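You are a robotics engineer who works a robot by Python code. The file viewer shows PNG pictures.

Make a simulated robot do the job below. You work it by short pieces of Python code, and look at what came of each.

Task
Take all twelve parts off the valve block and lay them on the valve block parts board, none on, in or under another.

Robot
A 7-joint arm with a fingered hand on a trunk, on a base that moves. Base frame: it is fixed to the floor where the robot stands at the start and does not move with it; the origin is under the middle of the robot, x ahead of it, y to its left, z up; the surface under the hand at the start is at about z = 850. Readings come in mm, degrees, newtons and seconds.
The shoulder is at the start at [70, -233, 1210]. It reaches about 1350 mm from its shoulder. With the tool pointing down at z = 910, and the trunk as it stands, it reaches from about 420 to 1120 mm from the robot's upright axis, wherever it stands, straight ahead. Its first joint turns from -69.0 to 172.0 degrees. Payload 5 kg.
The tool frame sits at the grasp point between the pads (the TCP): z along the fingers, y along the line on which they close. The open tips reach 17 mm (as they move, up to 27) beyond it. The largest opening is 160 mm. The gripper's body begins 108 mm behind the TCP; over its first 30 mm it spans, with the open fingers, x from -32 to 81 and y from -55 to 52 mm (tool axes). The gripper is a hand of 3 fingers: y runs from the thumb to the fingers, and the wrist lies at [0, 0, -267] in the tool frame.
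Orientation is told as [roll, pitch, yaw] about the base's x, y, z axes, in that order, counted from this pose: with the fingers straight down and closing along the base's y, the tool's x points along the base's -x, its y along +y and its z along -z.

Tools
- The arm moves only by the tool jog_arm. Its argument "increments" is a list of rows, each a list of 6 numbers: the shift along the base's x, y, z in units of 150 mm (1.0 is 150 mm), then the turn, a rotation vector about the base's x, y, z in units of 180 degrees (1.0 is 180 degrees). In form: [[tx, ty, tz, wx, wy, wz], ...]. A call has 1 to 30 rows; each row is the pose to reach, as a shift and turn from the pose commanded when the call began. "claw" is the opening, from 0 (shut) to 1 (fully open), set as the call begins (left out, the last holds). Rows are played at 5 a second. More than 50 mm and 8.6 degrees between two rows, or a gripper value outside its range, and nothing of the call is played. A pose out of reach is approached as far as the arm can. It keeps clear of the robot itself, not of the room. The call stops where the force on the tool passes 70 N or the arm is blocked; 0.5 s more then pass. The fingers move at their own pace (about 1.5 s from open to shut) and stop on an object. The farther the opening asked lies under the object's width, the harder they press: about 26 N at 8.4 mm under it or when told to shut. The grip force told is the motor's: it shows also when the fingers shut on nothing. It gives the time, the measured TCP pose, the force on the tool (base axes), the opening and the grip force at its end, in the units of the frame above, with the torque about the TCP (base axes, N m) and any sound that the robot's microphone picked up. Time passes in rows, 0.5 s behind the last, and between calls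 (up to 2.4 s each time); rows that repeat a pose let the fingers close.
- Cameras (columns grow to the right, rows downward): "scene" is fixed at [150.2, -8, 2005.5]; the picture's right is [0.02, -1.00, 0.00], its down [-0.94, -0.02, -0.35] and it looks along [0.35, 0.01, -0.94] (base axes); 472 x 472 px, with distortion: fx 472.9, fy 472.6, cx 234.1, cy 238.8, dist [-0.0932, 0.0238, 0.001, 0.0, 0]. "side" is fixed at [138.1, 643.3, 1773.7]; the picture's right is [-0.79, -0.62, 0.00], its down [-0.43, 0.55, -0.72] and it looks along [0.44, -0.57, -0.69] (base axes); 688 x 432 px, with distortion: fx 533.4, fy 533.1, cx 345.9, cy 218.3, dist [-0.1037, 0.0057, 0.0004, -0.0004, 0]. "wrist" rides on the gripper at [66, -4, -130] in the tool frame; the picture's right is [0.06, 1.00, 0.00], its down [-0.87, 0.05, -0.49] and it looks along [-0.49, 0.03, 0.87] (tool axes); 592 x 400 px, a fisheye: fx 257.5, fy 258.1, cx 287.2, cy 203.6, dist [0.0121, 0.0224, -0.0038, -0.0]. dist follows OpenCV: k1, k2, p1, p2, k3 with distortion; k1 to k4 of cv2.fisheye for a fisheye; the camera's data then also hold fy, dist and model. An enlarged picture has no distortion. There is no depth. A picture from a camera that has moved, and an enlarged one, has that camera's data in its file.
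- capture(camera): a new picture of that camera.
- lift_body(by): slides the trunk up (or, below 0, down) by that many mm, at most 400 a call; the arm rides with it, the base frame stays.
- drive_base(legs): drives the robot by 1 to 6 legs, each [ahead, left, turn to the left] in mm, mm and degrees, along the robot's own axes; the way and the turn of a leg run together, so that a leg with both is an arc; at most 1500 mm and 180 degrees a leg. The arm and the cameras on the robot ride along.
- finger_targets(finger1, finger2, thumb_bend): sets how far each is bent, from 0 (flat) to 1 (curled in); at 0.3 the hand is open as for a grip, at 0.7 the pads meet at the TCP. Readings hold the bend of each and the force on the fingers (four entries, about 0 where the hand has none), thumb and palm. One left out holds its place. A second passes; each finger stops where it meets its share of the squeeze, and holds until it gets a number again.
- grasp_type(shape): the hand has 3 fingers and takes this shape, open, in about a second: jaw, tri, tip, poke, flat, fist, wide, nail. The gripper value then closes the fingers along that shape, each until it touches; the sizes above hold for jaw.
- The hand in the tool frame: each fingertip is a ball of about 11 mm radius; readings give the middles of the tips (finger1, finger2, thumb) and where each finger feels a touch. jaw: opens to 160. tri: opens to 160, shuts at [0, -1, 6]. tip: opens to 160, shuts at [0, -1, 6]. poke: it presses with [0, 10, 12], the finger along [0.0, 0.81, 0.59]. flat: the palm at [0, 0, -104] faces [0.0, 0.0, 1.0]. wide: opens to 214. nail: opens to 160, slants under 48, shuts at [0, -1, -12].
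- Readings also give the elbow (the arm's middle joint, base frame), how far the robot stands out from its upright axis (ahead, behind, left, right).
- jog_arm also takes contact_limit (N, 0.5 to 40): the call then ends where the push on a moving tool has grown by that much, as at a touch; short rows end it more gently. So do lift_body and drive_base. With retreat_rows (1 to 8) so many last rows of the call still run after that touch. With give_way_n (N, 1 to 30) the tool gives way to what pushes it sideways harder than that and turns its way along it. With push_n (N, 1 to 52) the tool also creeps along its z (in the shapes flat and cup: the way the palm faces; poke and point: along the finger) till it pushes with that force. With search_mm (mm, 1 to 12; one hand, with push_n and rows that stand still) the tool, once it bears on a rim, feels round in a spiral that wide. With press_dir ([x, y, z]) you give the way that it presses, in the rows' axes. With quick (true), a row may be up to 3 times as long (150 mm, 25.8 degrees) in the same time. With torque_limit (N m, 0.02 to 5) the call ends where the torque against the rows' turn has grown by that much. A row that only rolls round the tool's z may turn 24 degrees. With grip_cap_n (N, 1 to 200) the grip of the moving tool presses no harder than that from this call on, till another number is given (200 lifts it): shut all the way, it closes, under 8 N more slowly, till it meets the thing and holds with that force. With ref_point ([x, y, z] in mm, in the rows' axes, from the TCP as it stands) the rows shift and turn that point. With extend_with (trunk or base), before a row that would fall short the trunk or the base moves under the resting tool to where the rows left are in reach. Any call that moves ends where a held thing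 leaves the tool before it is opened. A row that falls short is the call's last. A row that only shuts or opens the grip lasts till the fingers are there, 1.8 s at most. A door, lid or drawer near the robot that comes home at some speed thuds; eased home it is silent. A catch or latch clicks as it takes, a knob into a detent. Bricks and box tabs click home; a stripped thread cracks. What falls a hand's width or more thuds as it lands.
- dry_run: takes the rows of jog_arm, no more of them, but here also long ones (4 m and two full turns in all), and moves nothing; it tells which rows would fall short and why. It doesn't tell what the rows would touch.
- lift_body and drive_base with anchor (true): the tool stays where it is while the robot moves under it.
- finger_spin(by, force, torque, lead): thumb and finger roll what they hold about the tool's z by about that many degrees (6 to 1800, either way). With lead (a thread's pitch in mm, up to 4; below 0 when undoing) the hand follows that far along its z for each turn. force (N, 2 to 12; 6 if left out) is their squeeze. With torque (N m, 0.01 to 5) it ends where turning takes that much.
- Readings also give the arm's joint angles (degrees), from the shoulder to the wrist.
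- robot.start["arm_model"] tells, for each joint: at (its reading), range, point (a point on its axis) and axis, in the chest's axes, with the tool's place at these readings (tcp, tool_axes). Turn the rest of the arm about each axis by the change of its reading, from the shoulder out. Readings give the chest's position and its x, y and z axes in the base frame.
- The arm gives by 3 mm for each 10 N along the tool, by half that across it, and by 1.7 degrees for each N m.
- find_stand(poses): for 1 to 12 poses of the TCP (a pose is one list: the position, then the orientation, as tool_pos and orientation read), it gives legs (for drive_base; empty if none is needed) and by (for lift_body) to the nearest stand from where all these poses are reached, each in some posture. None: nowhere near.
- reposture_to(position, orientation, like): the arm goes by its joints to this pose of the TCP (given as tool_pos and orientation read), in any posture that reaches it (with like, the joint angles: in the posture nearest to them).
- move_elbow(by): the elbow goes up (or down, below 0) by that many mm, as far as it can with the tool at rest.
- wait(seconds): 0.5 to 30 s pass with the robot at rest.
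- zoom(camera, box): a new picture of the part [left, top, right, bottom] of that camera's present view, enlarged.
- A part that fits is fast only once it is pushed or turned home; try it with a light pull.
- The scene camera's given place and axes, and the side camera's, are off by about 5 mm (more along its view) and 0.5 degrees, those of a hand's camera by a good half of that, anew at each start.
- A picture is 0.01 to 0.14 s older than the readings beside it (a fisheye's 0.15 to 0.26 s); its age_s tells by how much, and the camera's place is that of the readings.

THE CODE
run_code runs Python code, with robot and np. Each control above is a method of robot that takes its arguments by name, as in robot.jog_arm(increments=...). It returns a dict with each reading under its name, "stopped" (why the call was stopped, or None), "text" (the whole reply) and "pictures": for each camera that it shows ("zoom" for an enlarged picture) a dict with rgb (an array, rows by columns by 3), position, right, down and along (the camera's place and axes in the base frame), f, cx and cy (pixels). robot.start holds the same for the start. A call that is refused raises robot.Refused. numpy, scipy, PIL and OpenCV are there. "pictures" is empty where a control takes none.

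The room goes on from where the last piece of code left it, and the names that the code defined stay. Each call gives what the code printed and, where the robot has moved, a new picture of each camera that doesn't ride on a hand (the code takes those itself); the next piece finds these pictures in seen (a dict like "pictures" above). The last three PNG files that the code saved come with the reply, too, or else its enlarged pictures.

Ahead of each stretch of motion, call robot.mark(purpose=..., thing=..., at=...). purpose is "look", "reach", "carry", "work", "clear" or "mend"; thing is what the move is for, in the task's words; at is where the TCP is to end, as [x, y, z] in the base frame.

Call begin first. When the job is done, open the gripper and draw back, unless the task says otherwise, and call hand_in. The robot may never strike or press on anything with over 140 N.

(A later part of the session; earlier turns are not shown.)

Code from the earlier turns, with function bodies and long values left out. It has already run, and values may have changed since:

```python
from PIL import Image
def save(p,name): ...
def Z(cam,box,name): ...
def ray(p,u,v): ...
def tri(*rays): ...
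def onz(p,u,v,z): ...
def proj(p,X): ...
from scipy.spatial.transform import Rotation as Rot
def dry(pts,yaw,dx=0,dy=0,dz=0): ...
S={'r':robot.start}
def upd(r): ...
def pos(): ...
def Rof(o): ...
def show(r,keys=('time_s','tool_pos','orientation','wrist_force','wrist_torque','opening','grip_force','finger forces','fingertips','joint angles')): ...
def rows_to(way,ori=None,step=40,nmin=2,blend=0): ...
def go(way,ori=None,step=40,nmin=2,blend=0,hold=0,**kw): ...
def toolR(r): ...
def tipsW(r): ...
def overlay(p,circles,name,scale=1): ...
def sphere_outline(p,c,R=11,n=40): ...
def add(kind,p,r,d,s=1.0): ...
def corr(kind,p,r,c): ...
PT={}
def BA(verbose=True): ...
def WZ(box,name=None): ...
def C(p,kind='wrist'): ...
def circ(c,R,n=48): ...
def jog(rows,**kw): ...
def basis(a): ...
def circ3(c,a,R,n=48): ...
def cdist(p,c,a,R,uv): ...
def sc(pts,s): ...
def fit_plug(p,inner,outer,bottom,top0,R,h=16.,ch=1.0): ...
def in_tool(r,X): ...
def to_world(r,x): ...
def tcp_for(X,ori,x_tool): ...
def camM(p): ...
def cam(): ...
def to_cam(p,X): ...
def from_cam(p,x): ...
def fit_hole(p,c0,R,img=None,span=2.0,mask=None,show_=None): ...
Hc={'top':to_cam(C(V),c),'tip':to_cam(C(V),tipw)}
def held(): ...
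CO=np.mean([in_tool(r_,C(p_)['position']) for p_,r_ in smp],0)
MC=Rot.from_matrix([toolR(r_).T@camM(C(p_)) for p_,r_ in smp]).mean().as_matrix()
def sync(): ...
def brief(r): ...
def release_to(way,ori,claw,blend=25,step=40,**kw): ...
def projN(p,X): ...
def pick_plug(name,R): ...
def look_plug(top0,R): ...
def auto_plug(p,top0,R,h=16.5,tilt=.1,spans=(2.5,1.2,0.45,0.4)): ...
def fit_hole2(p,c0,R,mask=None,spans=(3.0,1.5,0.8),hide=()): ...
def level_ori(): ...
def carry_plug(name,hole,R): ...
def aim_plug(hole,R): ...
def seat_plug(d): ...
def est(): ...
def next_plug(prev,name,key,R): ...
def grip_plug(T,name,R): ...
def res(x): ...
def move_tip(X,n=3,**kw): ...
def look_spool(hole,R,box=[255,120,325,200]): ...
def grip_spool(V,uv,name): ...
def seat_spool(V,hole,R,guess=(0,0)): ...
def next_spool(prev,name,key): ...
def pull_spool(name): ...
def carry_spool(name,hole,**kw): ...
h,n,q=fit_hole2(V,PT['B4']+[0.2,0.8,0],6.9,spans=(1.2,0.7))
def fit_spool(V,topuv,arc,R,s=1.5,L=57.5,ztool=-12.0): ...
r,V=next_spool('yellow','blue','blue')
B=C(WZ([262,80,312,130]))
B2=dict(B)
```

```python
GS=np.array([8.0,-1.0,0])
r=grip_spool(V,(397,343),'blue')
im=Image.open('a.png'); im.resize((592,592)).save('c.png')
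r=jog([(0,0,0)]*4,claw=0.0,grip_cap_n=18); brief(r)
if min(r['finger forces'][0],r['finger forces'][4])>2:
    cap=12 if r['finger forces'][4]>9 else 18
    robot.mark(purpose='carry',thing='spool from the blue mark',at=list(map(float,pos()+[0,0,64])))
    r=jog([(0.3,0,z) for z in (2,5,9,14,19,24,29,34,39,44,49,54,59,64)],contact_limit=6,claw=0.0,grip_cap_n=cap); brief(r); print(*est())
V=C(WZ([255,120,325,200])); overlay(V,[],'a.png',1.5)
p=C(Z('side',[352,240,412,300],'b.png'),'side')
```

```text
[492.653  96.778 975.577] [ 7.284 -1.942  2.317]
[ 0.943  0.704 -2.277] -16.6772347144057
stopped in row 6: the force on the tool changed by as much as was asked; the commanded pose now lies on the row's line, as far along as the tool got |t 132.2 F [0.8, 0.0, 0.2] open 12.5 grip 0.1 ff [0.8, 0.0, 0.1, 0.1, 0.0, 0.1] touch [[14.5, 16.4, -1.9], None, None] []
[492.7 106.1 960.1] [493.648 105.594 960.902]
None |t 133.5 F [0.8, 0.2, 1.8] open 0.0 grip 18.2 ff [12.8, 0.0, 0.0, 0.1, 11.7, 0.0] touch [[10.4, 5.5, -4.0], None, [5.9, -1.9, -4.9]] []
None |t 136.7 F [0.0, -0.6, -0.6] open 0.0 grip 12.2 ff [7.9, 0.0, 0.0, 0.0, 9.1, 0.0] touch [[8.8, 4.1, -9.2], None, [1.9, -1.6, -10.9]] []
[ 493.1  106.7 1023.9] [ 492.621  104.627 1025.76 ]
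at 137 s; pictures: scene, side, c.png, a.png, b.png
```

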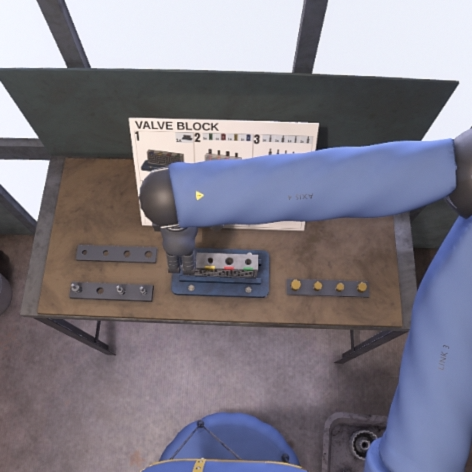

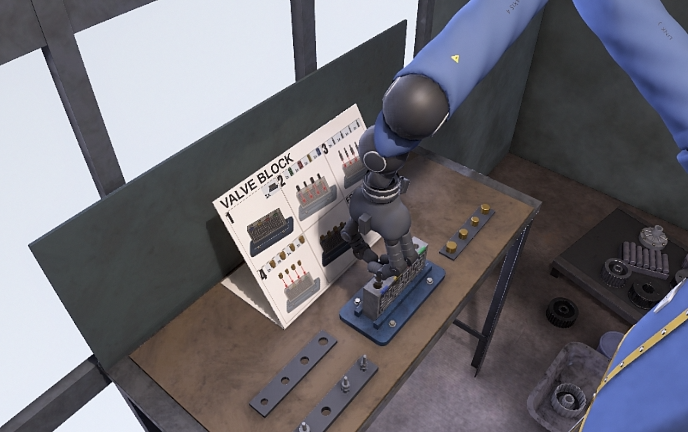

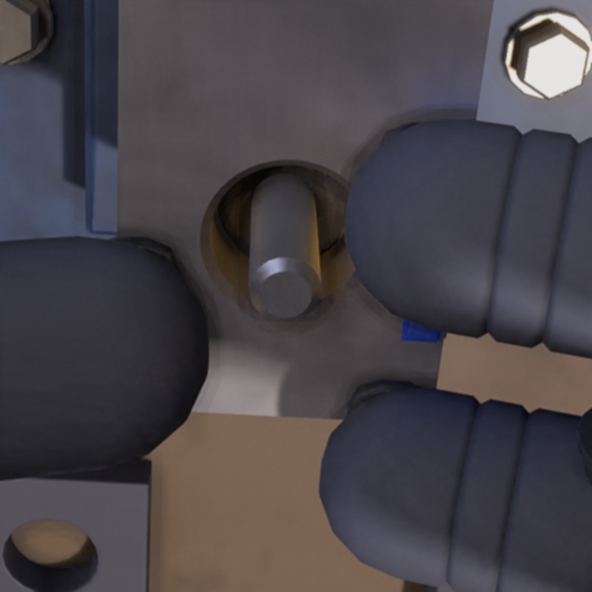

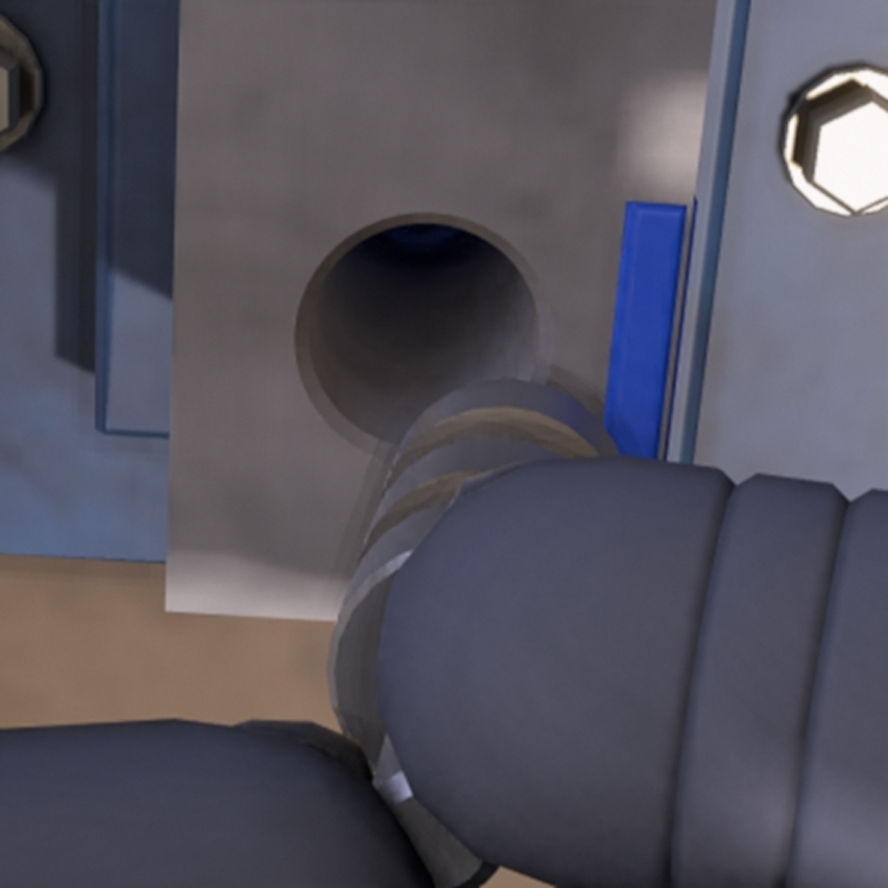

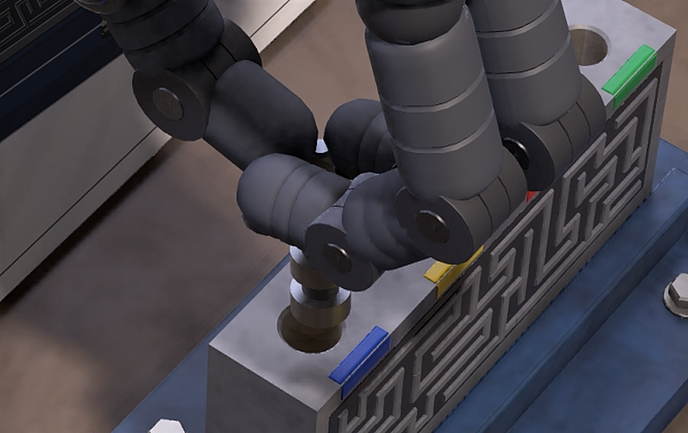

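```python
Vp=V
V=C(WZ([255,120,325,200])); print(np.abs(np.asarray(V['rgb']).astype(float)-np.asarray(Vp['rgb'])).mean())
V=C(WZ([260,135,330,215])); V_=dict(V); V_['rgb']=(255*np.clip(np.asarray(V['rgb'])/255.*1.5,0,1)**0.8).astype('uint8'); overlay(V_,[],'a.png',1.5)
p=C(Z('side',[368,252,396,288],'b.png'),'side')
```

```text
1.1964937910883857
at 137 s; pictures: a.png, b.png
```

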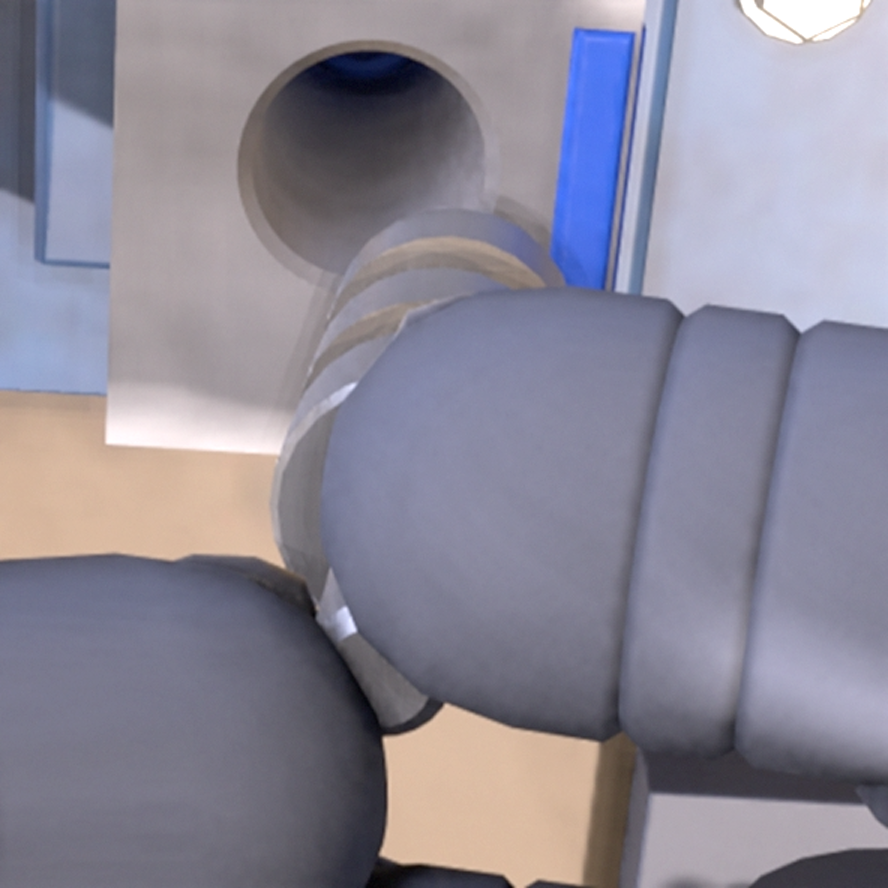

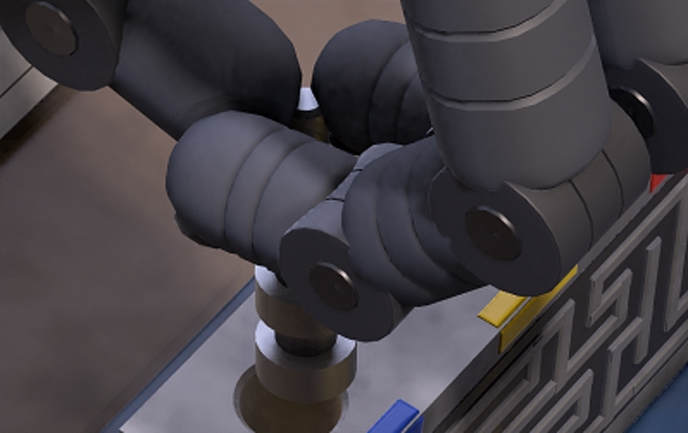

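```python
X=tri(ray(p,306,99),ray(V,382/1.5,676/1.5)); zt=in_tool(S['r'],X[0])[2]; print(X,in_tool(S['r'],X[0]))
top,b,a=fit_spool(V,(382,676),[(343,275),(360,248),(385,226),(415,213),(450,208),(490,213),(520,230),(545,255),(562,283)],7.9,ztool=zt)
overlay(V_,[(circ3(top,a,2.7,24),(0,255,0)),(circ3(b,a,7.9),(0,255,255)),(circ3(top-a*21,a,7.9),(255,255,0))],'a.png',1)
overlay(p,[(circ3(top,a,2.7,24),(0,255,0)),(circ3(b,a,7.9),(0,255,255)),(circ3(top-a*21,a,7.9),(255,255,0))],'b.png',1.5)
print(level_ori(),r['fingertips'])
```

```text
(array([ 491.569,   98.715, 1037.253]), [np.float64(0.025454028222281874), np.float64(0.025454028222306132)]) [  5.848   1.072 -11.524]
top [ 491.605   98.719 1037.245] bottom [486.087 102.361 980.127] tilt [ 5.535 -3.654] res 0.08848622300101017
[-5.48   3.346 90.   ] [[14.8, 9.5, -11.7], [-15.0, 4.4, -14.0], [-0.2, -9.7, -13.4]]
at 137 s; pictures: a.png, b.png
```

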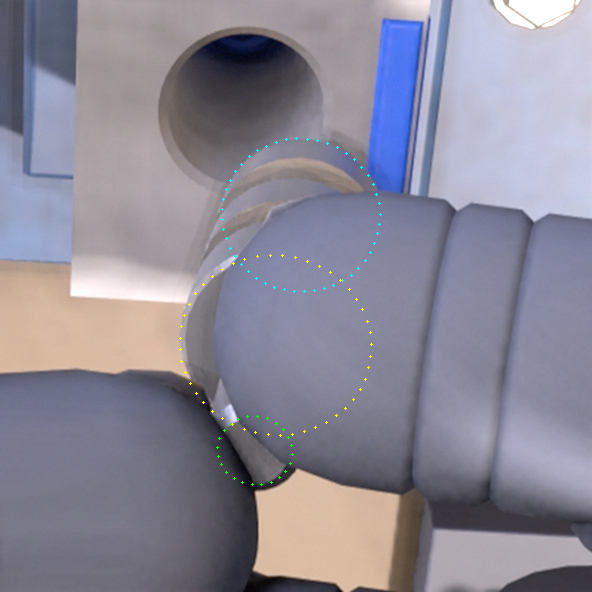

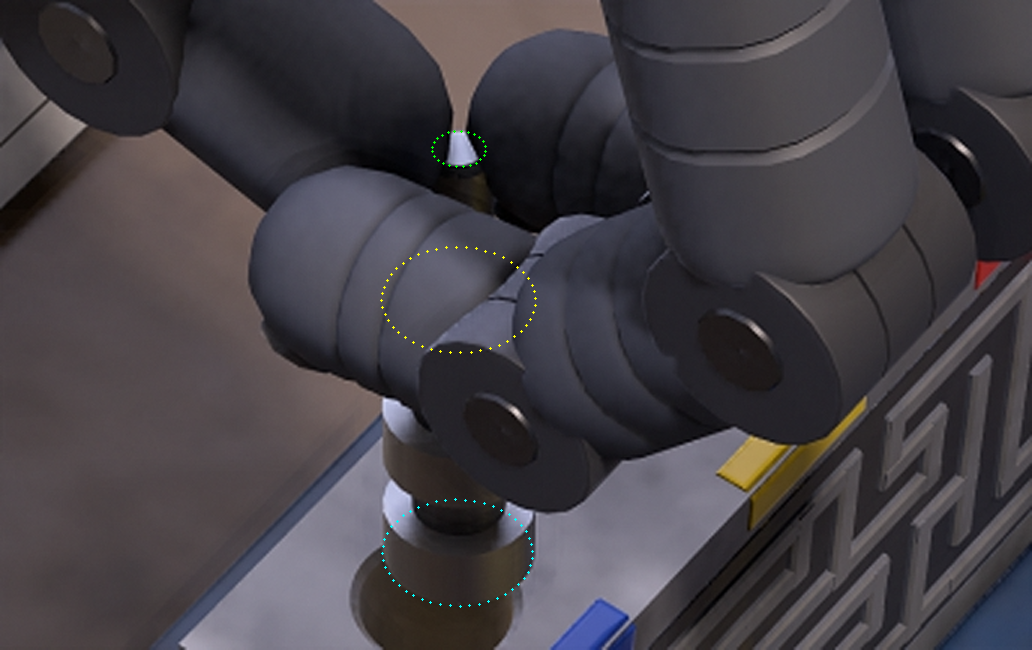

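```python
o=level_ori(); T=tcp_for(PT['B2']+[0,0,11],o,CO+MC@Hc['tip']); p0=pos()
robot.mark(purpose='carry',thing='spool from the blue mark',at=list(map(float,T-[0,0,24])))
r=go([(478,150,p0[2]),(T[0]+8,T[1]-5,T[2]+55),T+[0,0,25],T],ori=o,step=26,blend=18); brief(r); print(*est())
V=look_spool('B2',7.9,[260,135,330,215])
```

```text
None |t 140.2 F [-0.3, -0.1, -0.1] open 0.0 grip 11.5 ff [0.0, 0.0, 0.1, 0.0, 0.0, 0.1] touch None ['heard: thud']
[436.7 333.5 931.4] [435.826 333.371 931.509]
tip [433.455 328.252 885.305] [ 0.151 -0.034]
at 140 s; pictures: scene, side, a.png
```

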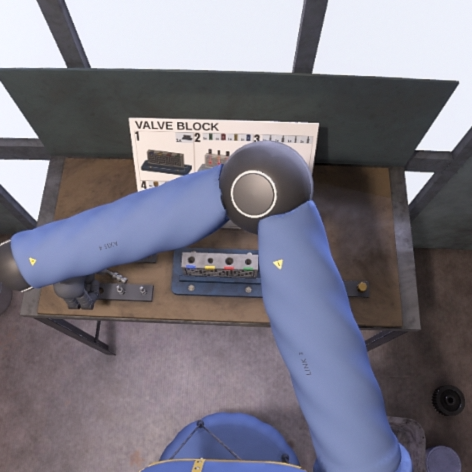

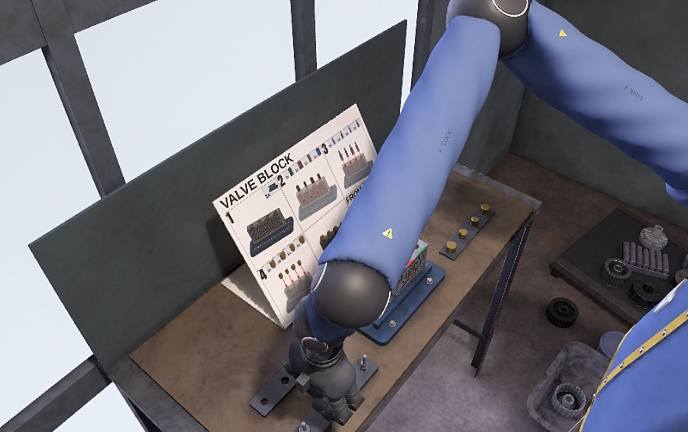

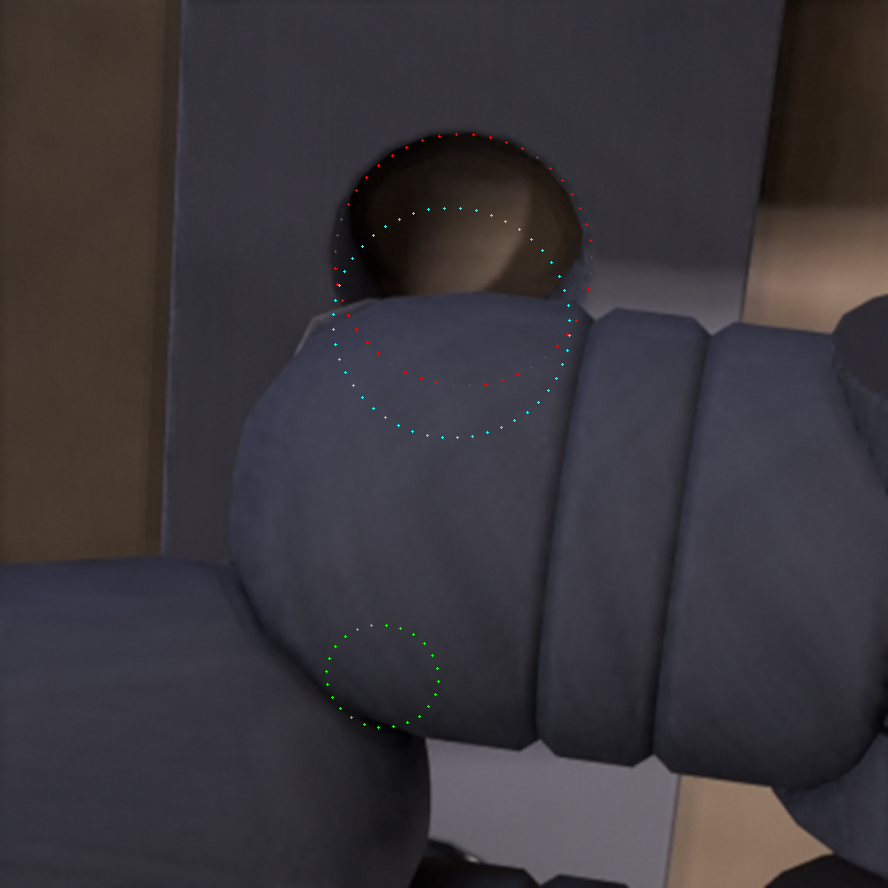

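```python
q=C(Z('scene',[85,245,165,315],'a.png'),'scene')
w=robot.capture(camera='wrist')['pictures']['wrist']; save(w,'b.png')
V=C(WZ([150,0,330,150],'c.png'))
```

```text
at 143 s; pictures: a.png, b.png, c.png
```

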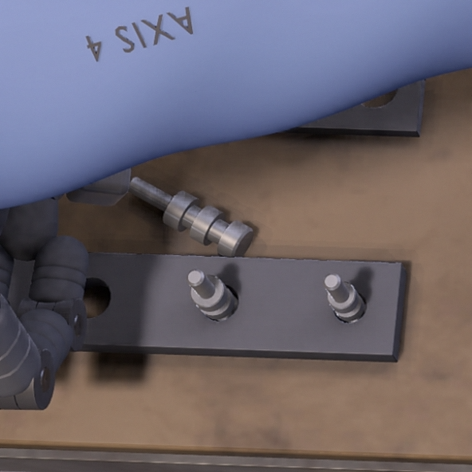

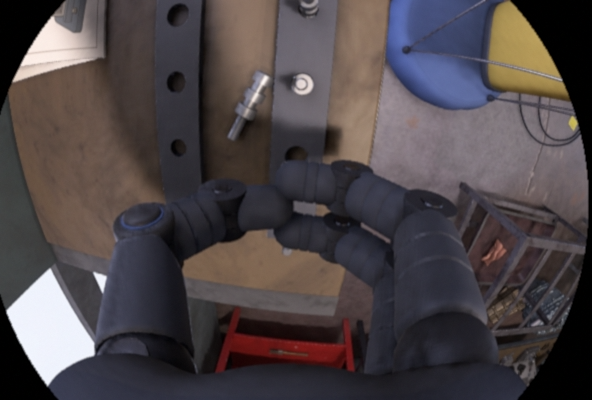

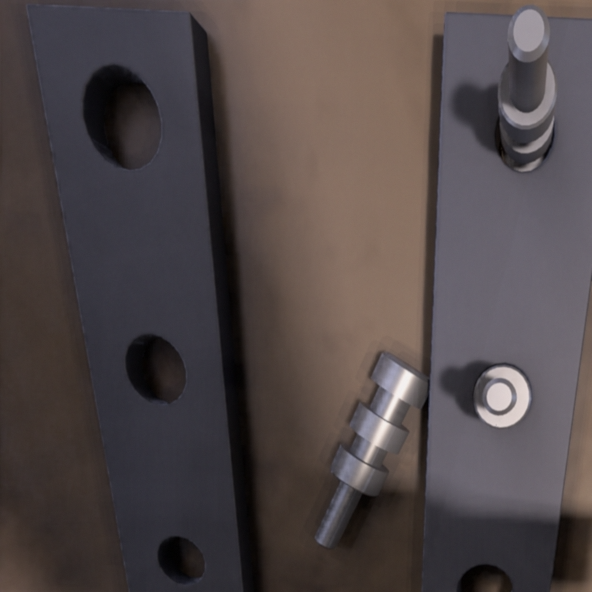

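```python
V=C(WZ([215,55,295,150])); overlay(V,[],'a.png',1.5)
q=C(Z('scene',[98,262,138,296],'b.png'),'scene')
print(*est())
def dryp(poses):
    Rc=Rof(S['r']['orientation']); rows=[]
    for P,R_ in poses: rows.append([float(v) for v in list((np.array(P)-pos())/150)+list((R_*Rc.inv()).as_rotvec(degrees=True)/180)])
    return robot.dry_run(increments=rows)['text']
Rz=lambda a:Rot.from_euler('z',a,degrees=True); Ry=lambda a:Rot.from_euler('y',a,degrees=True); Rx=lambda a:Rot.from_euler('x',a,degrees=True)
print('camera under:',dryp([((475,290,900),Rz(61)),((475,290,862),Rz(61)),((470,320,960),Rz(30)),((450,326,980),Ry(-45)),((433,326,960),Ry(-90)),((433,326,900),Ry(-90))]))
print('camera over:',dryp([((475,290,950),Rz(170)),((475,290,900),Rz(241)),((475,290,862),Rz(241)),((470,320,960),Rz(200)),((450,326,980),Ry(-45)*Rz(180)),((433,326,960),Ry(-90)*Rz(180)),((433,326,900),Ry(-90)*Rz(180))]))
```

```text
[435.826 333.371 931.509] [435.934 333.295 931.62 ]
camera under: would fall short: row 4, 5, 6 (row 4: the arm would meet the robot's body; short by 2.0 mm and 4.0 degrees; no clear posture reaches the last pose from here; it does with the base -100.0 mm ahead and 0.0 to the left and the trunk moved by 300.0; it does with the tool turned by [0.0, 21.0, 21.0] degrees about the base axes; with extend_with the robot looks for a place from which the rows are in reach)
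fingertips at the last pose, as now bent (base frame): [[420.0, 331.0, 886.0], [420.0, 331.0, 916.0], [419.0, 319.0, 901.0]]
camera over: would fall short: row 5, 6, 7 (row 5: the arm would meet the robot's body; short by 4.0 mm and 7.0 degrees; no clear posture reaches the last pose from here; it does with the base 71.0 mm ahead and 71.0 to the left and the trunk moved by 150.0; it does with the tool turned by [0.0, 0.0, 30.0] degrees about the base axes; with extend_with the robot looks for a place from which the rows are in reach)
fingertips at the last pose, as now bent (base frame): [[420.0, 321.0, 916.0], [420.0, 321.0, 886.0], [419.0, 333.0, 901.0]]
at 146 s; pictures: scene, side, a.png, b.png
```

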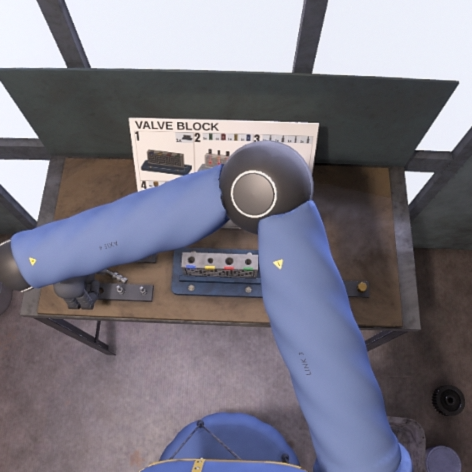

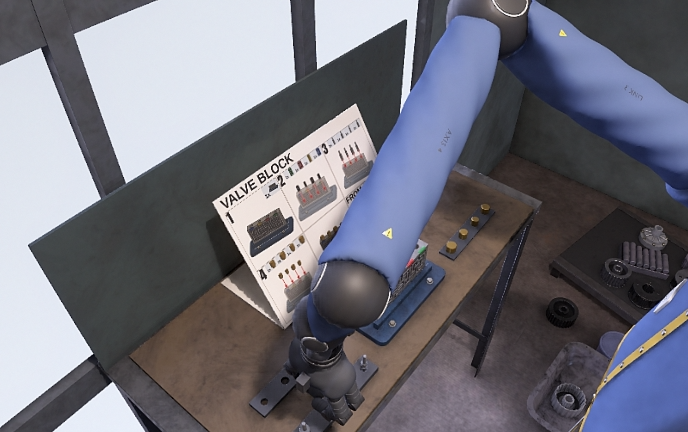

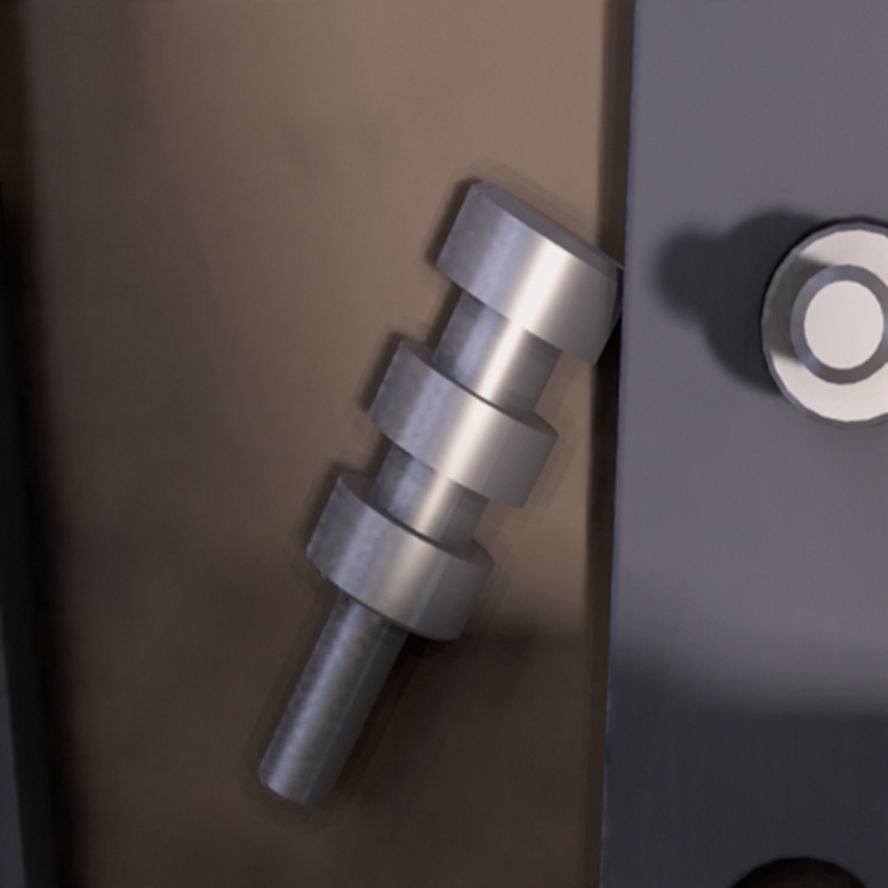

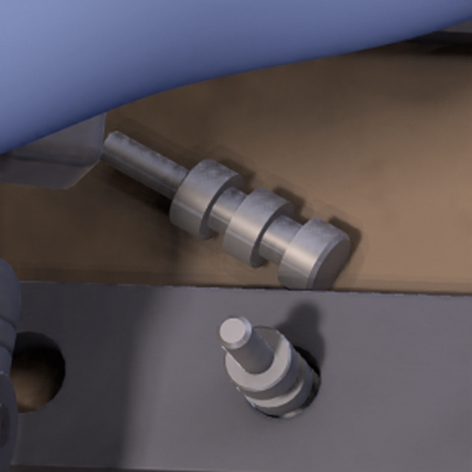

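```python
zb=871.2
sb=onz(V,549/1.5,226/1.5,zb); stp=onz(V,287/1.5,790/1.5,zb); ax=(stp-sb)/np.linalg.norm(stp-sb)
print(sb,stp,np.linalg.norm(stp-sb),np.degrees(np.arctan2(ax[1],ax[0])))
print('scene',onz(q,331,267,zb),onz(q,109,142,zb))
print('strip B edge',onz(V,636/1.5,0,876.6),onz(V,602/1.5,885/1.5,876.6), 'green spool top',onz(V,843/1.5,324/1.5,921))
Vw=C(WZ([150,0,330,150]))
print('strip A near edge',onz(Vw,192,13,871.8),onz(Vw,243,590,871.8),'far',onz(Vw,28,4,871.8),onz(Vw,130,590,871.8))
for s_ in (3.7,18.5,33.3,45,52): print(s_,sb+ax*s_)
```

```text
[460.861 265.428 871.2  ] [486.17  316.415 871.2  ] 56.921979742726485 63.60142926112414
scene [459.451 265.634 871.2  ] [485.805 316.469 871.2  ]
strip B edge [453.157 249.062 876.6  ] [453.489 321.935 876.6  ] green spool top [432.817 271.841 921.   ]
strip A near edge [512.626 196.28  871.8  ] [513.881 333.891 871.8  ] far [552.271 195.833 871.8  ] [553.16  337.264 871.8  ]
3.7 [462.507 268.742 871.2  ]
18.5 [469.087 281.999 871.2  ]
33.3 [475.667 295.256 871.2  ]
45 [480.869 305.736 871.2  ]
52 [483.981 312.006 871.2  ]
at 148 s; pictures: 334_zoom.png
```

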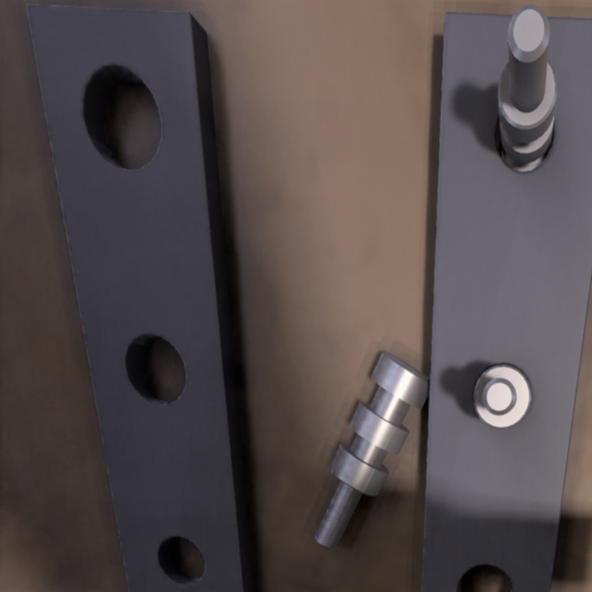

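```python
O3=(0,0,-15.0); T=np.array([474.9,279.8,881.2])
print(dryp([((470,300,975),Rz(40)),((474.9,279.8,960),Rz(-15)),(T,Rz(-15)),((480,278,881),Rz(-23)),((533,258,900),Rz(0))]))
robot.mark(purpose='mend',thing='fallen spool from the blue mark',at=list(map(float,T)))
r=upd(robot.grasp_type(shape='jaw')); brief(r); sync()
r=go([(445,325,975),(474.9,279.8,985),(474.9,279.8,935)],ori=O3,blend=18,claw=0.265); brief(r); print(*est(),S['r']['orientation'],r['fingertips'])
V=C(WZ([195,110,385,290])); overlay(V,[(sphere_outline(V,t,10.5),(0,255,0)) for t in tipsW(S['r'])]+[([sb+ax*s_ for s_ in range(0,58,2)],(255,0,0))],'a.png',1.5)
```

```text
every row is in reach
fingertips at the last pose, as now bent (base frame): [[518.0, 263.0, 914.0], [548.0, 263.0, 914.0], [533.0, 251.0, 915.0]]
None |t 151.0 F [-0.7, 0.2, 0.4] open 159.7 grip 0.0 ff [0.0, 0.0, 0.1, 0.0, 0.0, 0.0] touch None []
None |t 155.0 F [-0.1, -0.2, 0.3] open 42.5 grip 0.1 ff [0.0, 0.0, 0.0, 0.1, 0.0, 0.0] touch None []
[476.2 277.9 934.8] [476.053 280.23  937.438] [np.float64(-0.13110757565318343), np.float64(0.13811361600445995), np.float64(-15.01912298213303)] [[15.4, 31.3, 4.9], [-14.7, 32.2, 6.4], [-0.1, -32.7, 4.5]]
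at 155 s; pictures: scene, side, a.png
```

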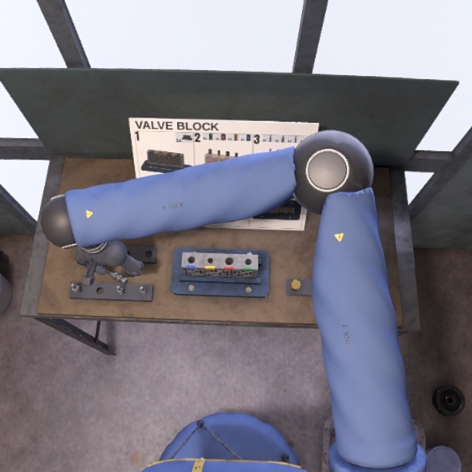

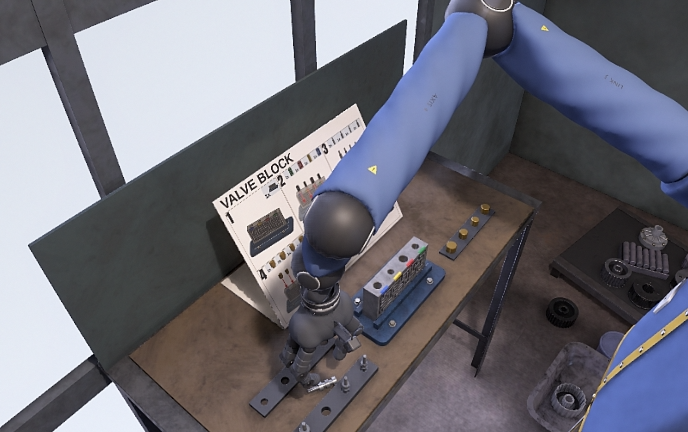

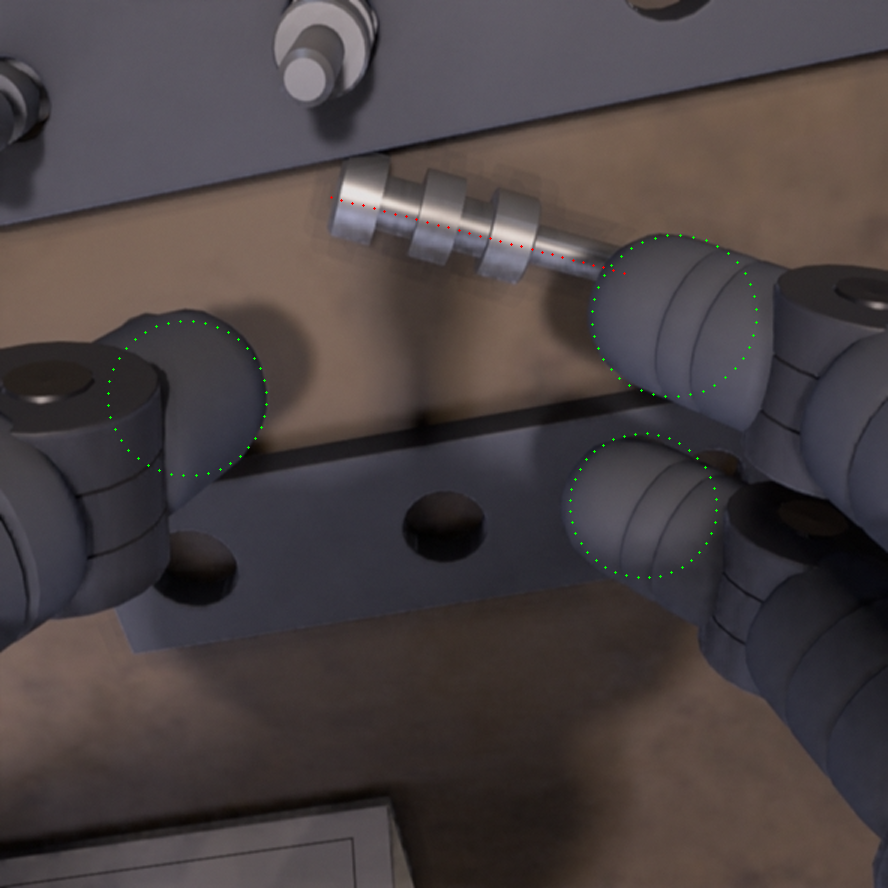

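```python
r=go([(475.3,279.8,915),(475.3,279.8,893)],ori=O3,step=16,blend=8); brief(r); print(*est())
def lane(name='a.png'):
    V=C(WZ([195,120,385,270])); overlay(V,[(sphere_outline(V,t,10.5),(0,255,0)) for t in tipsW(S['r'])]+[([sb+ax*s_ for s_ in range(0,58,2)],(255,0,0))]+[([(453.2+0.005*(y-249),y,876.6) for y in range(220,340,3)],(255,255,0)),([(513.1+0.009*(y-249),y,871.8) for y in range(220,340,3)],(255,255,0))],name,1.5)
    print(tipsW(S['r'])); return V
V=lane()
p=C(Z('side',[285,345,375,410],'b.png'),'side')
```

```text
None |t 156.2 F [-0.2, 0.1, 0.1] open 42.5 grip 0.0 ff [0.0, 0.1, 0.0, 0.1, 0.0, 0.0] touch None []
[474.  278.2 891.1] [474.498 278.75  892.878]
[[467.701 312.953 887.897]
 [497.002 306.028 886.297]
 [466.114 247.124 888.513]]
at 156 s; pictures: scene, side, a.png, b.png
```

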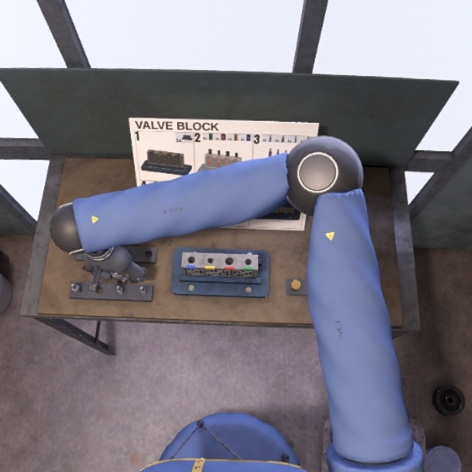

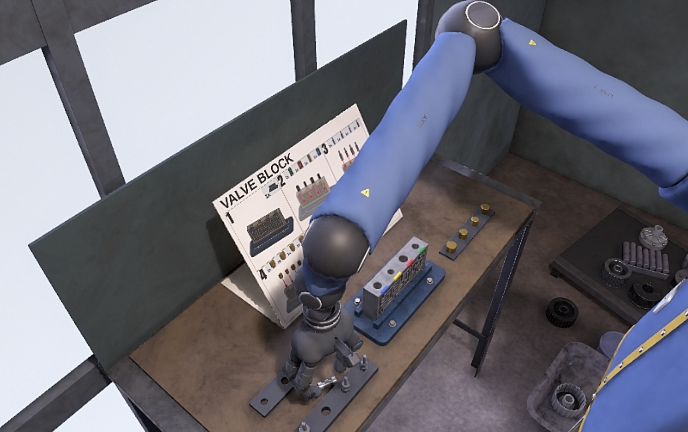

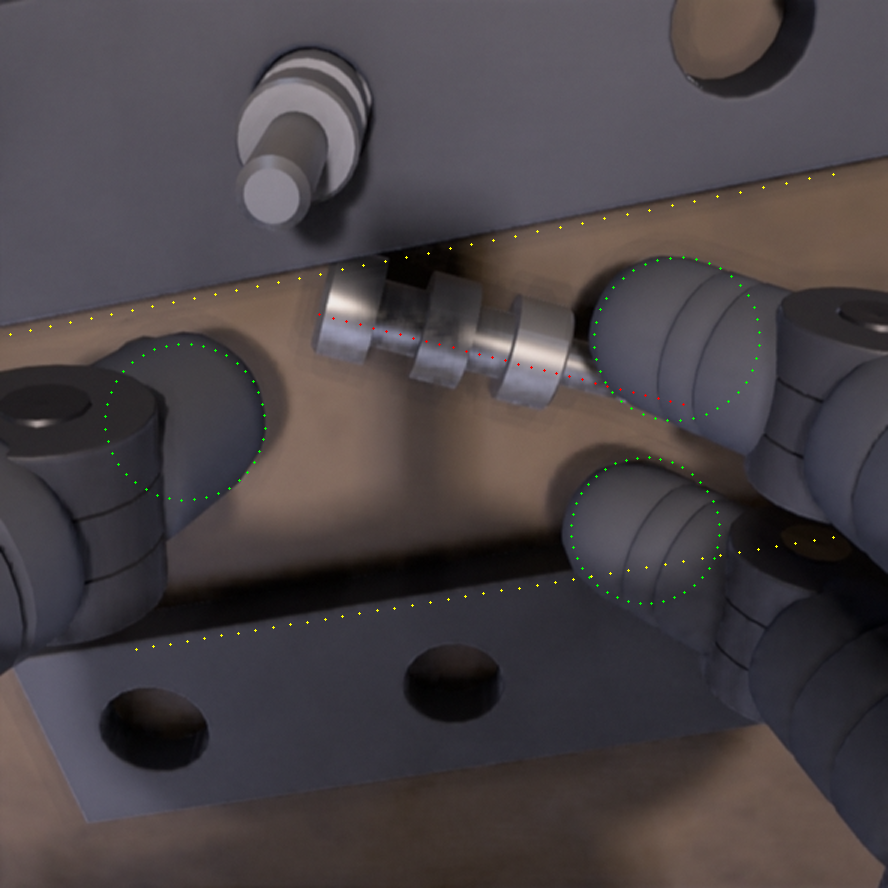

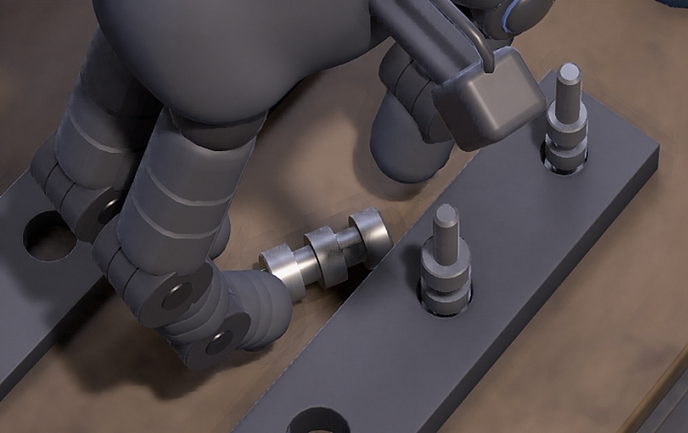

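```python
r=jog([(0.4,0.6,-3),(0.4,0.6,-7),(0.4,0.6,-10),(0.4,0.6,-11.8)],contact_limit=2.5); brief(r); print(*est())
V=lane()
p=C(Z('side',[285,345,375,410],'b.png'),'side')
```

```text
stopped in row 4: the force on the tool changed by as much as was asked; the commanded pose now lies on the row's line, as far along as the tool got |t 157.7 F [0.9, 0.4, 1.0] open 42.5 grip 0.0 ff [0.4, 0.4, 0.1, 0.0, 0.1, 0.0] touch [[11.2, 30.1, 18.2], [-17.3, 31.2, 19.0], None] []
[475.3 279.2 880.9] [474.653 280.326 883.078]
[[467.847 314.537 878.163]
 [497.151 307.625 876.56 ]
 [466.281 248.706 878.647]]
at 158 s; pictures: scene, side, a.png, b.png
```

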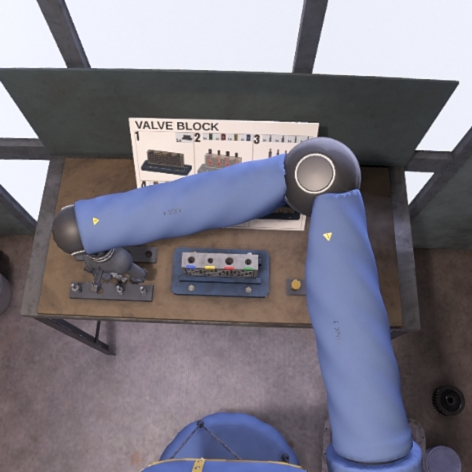

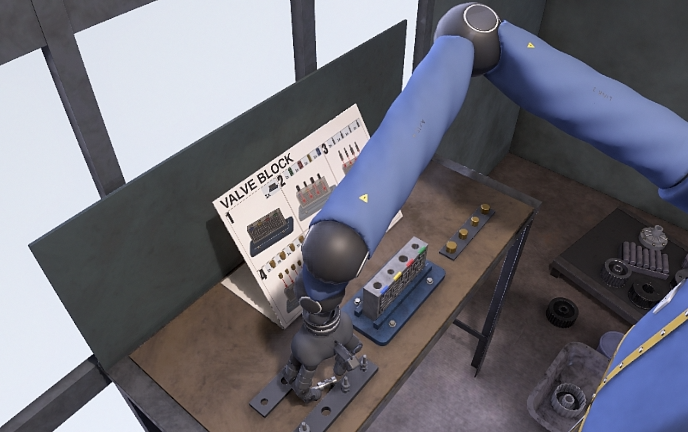

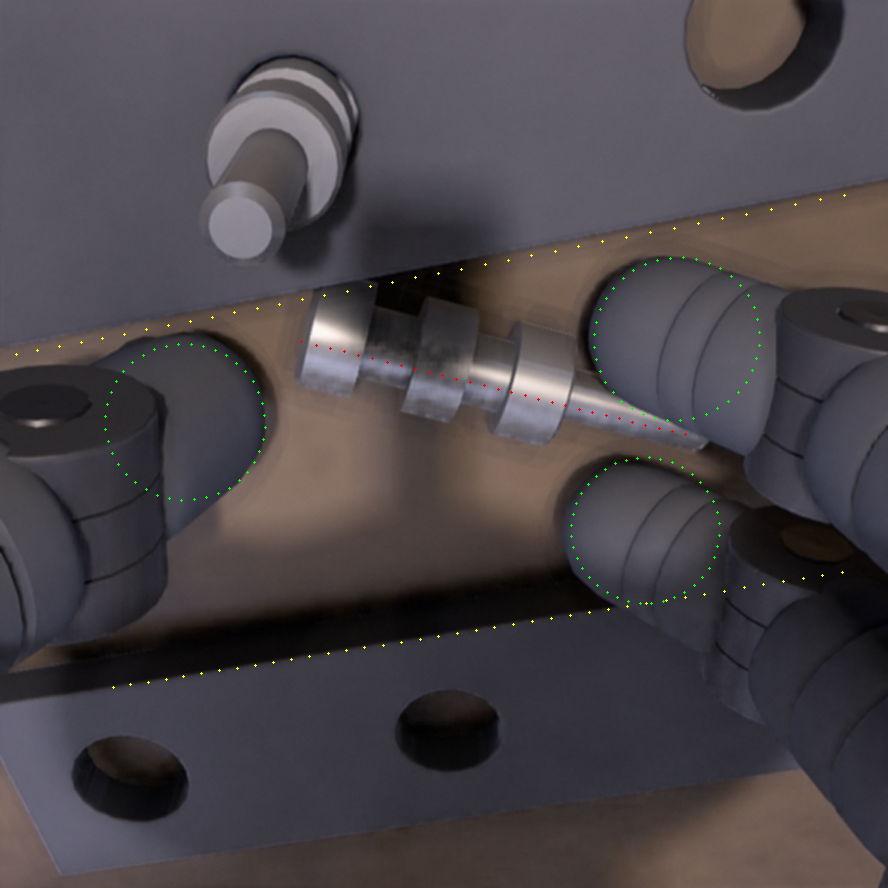

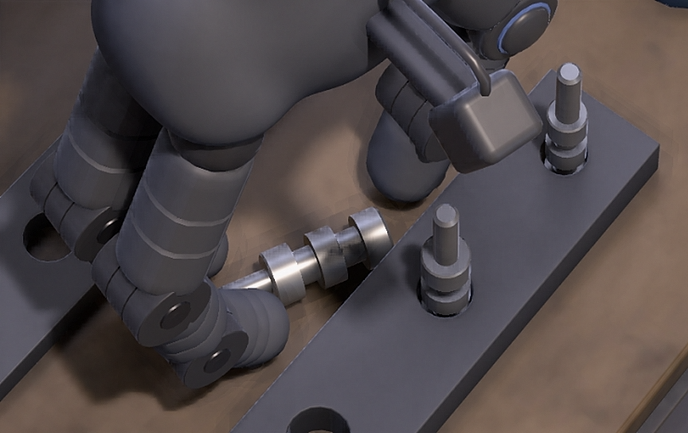

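```python
th=tipsW(S['r'])[2]-pos()
Rn=Rof((1.7,0,-21.5)); rv=(Rn*Rof((0,0,-15)).inv()).as_rotvec(degrees=True)
r=jog([(-0.3*f,-0.6*f,-1.3*f*f+0.3*(1-f),*(rv*f)) for f in (0.3,0.65,1.0)],ref_point=[float(v) for v in th]); brief(r); print(*est(),S['r']['orientation'])
V=lane()
p=C(Z('side',[285,345,375,410],'b.png'),'side')
```

```text
None |t 158.6 F [-0.6, 0.8, 3.1] open 42.5 grip 0.0 ff [0.0, 1.4, 0.0, 0.1, 2.0, 0.1] touch [None, [-24.1, 34.9, 11.1], [-1.7, -36.0, 17.9]] []
[477.6 279.5 881.6] [477.417 278.527 882.665] [np.float64(1.3452486243616748), np.float64(0.1641976979367798), np.float64(-21.307720476096815)]
[[474.471 313.387 878.545]
 [502.849 303.322 876.981]
 [465.655 248.139 877.398]]
at 159 s; pictures: scene, side, a.png, b.png
```

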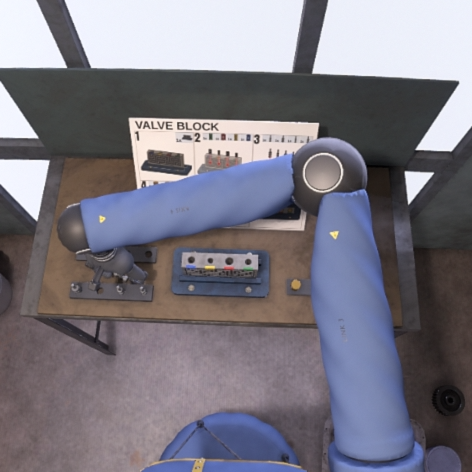

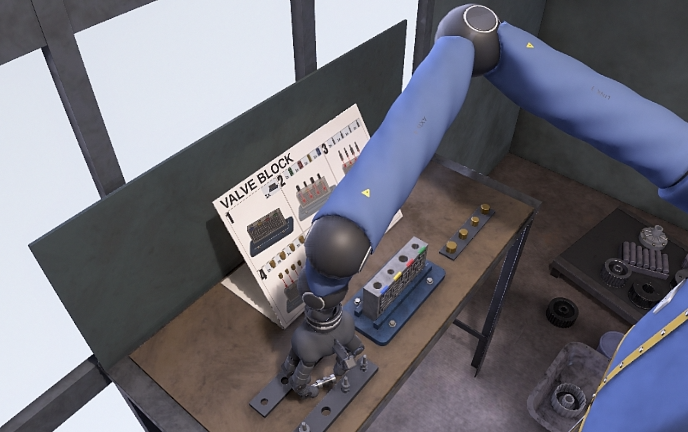

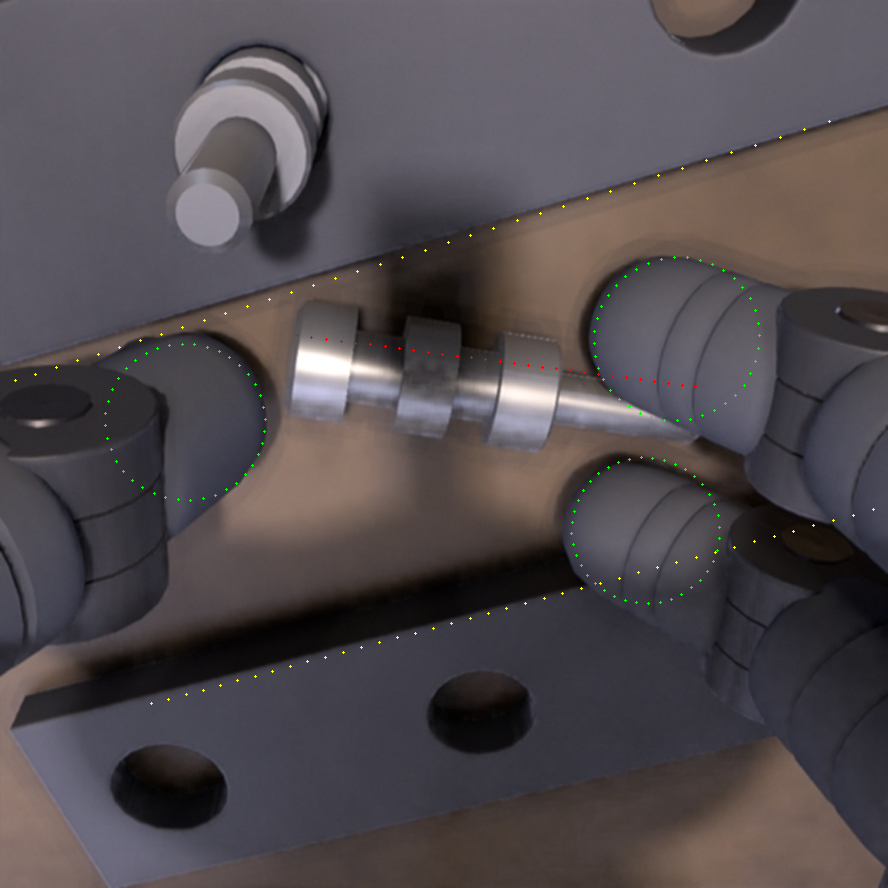

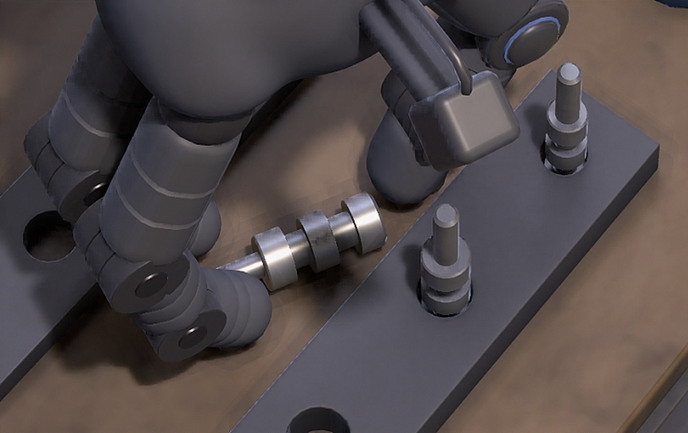

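```python
f_=onz(V,302/1.5,358/1.5,871.6); l3=onz(V,523/1.5,392/1.5,871.6); t_=onz(V,640/1.5,411/1.5,871.6)
print(f_,l3,t_); print(in_tool(S['r'],f_),in_tool(S['r'],l3),in_tool(S['r'],t_))
```

```text
[464.12  265.005 871.6  ] [478.718 292.374 871.6  ] [486.87  307.337 871.6  ]
[  7.443 -17.685  10.674] [ 3.788 13.109 11.387] [ 1.63  30.007 11.777]
at 159 s; pictures: none, as the robot has not moved
```

```python
th=tipsW(S['r'])[2]-pos()
r=jog([(-0.3,0.1,0.4,0,0,1.2),(-0.6,0.2,0.7,0,0,2.4)],ref_point=[float(v) for v in th]); brief(r)
r=jog([(0,0,0)]*4,claw=0.0,grip_cap_n=7); brief(r); print(*est(),S['r']['orientation'],r['fingertips'])
V=lane()
p=C(Z('side',[285,345,375,410],'b.png'),'side')
```

```text
None |t 159.4 F [0.2, -0.7, 0.2] open 43.1 grip 0.0 ff [0.0, 0.0, 0.0, 0.0, 0.3, 0.0] touch [None, None, [5.1, -36.9, 17.4]] []
None |t 161.1 F [0.8, -0.2, 0.4] open 24.1 grip 5.5 ff [1.4, 0.9, 0.0, 0.1, 1.2, 0.0] touch [[8.8, 17.2, 9.2], [-8.2, 21.8, 11.0], [8.0, -16.4, 7.8]] []
[476.5 277.2 881.4] [476.687 279.384 883.433] [np.float64(1.843395144284224), np.float64(-0.005438323694173084), np.float64(-18.888771459302717)] [[14.7, 21.4, 6.5], [-15.6, 19.0, 4.7], [-0.9, -22.2, 4.1]]
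[[469.771 304.577 877.623]
 [497.643 292.444 879.348]
 [470.398 258.223 878.621]]
at 161 s; pictures: scene, side, a.png, b.png
```

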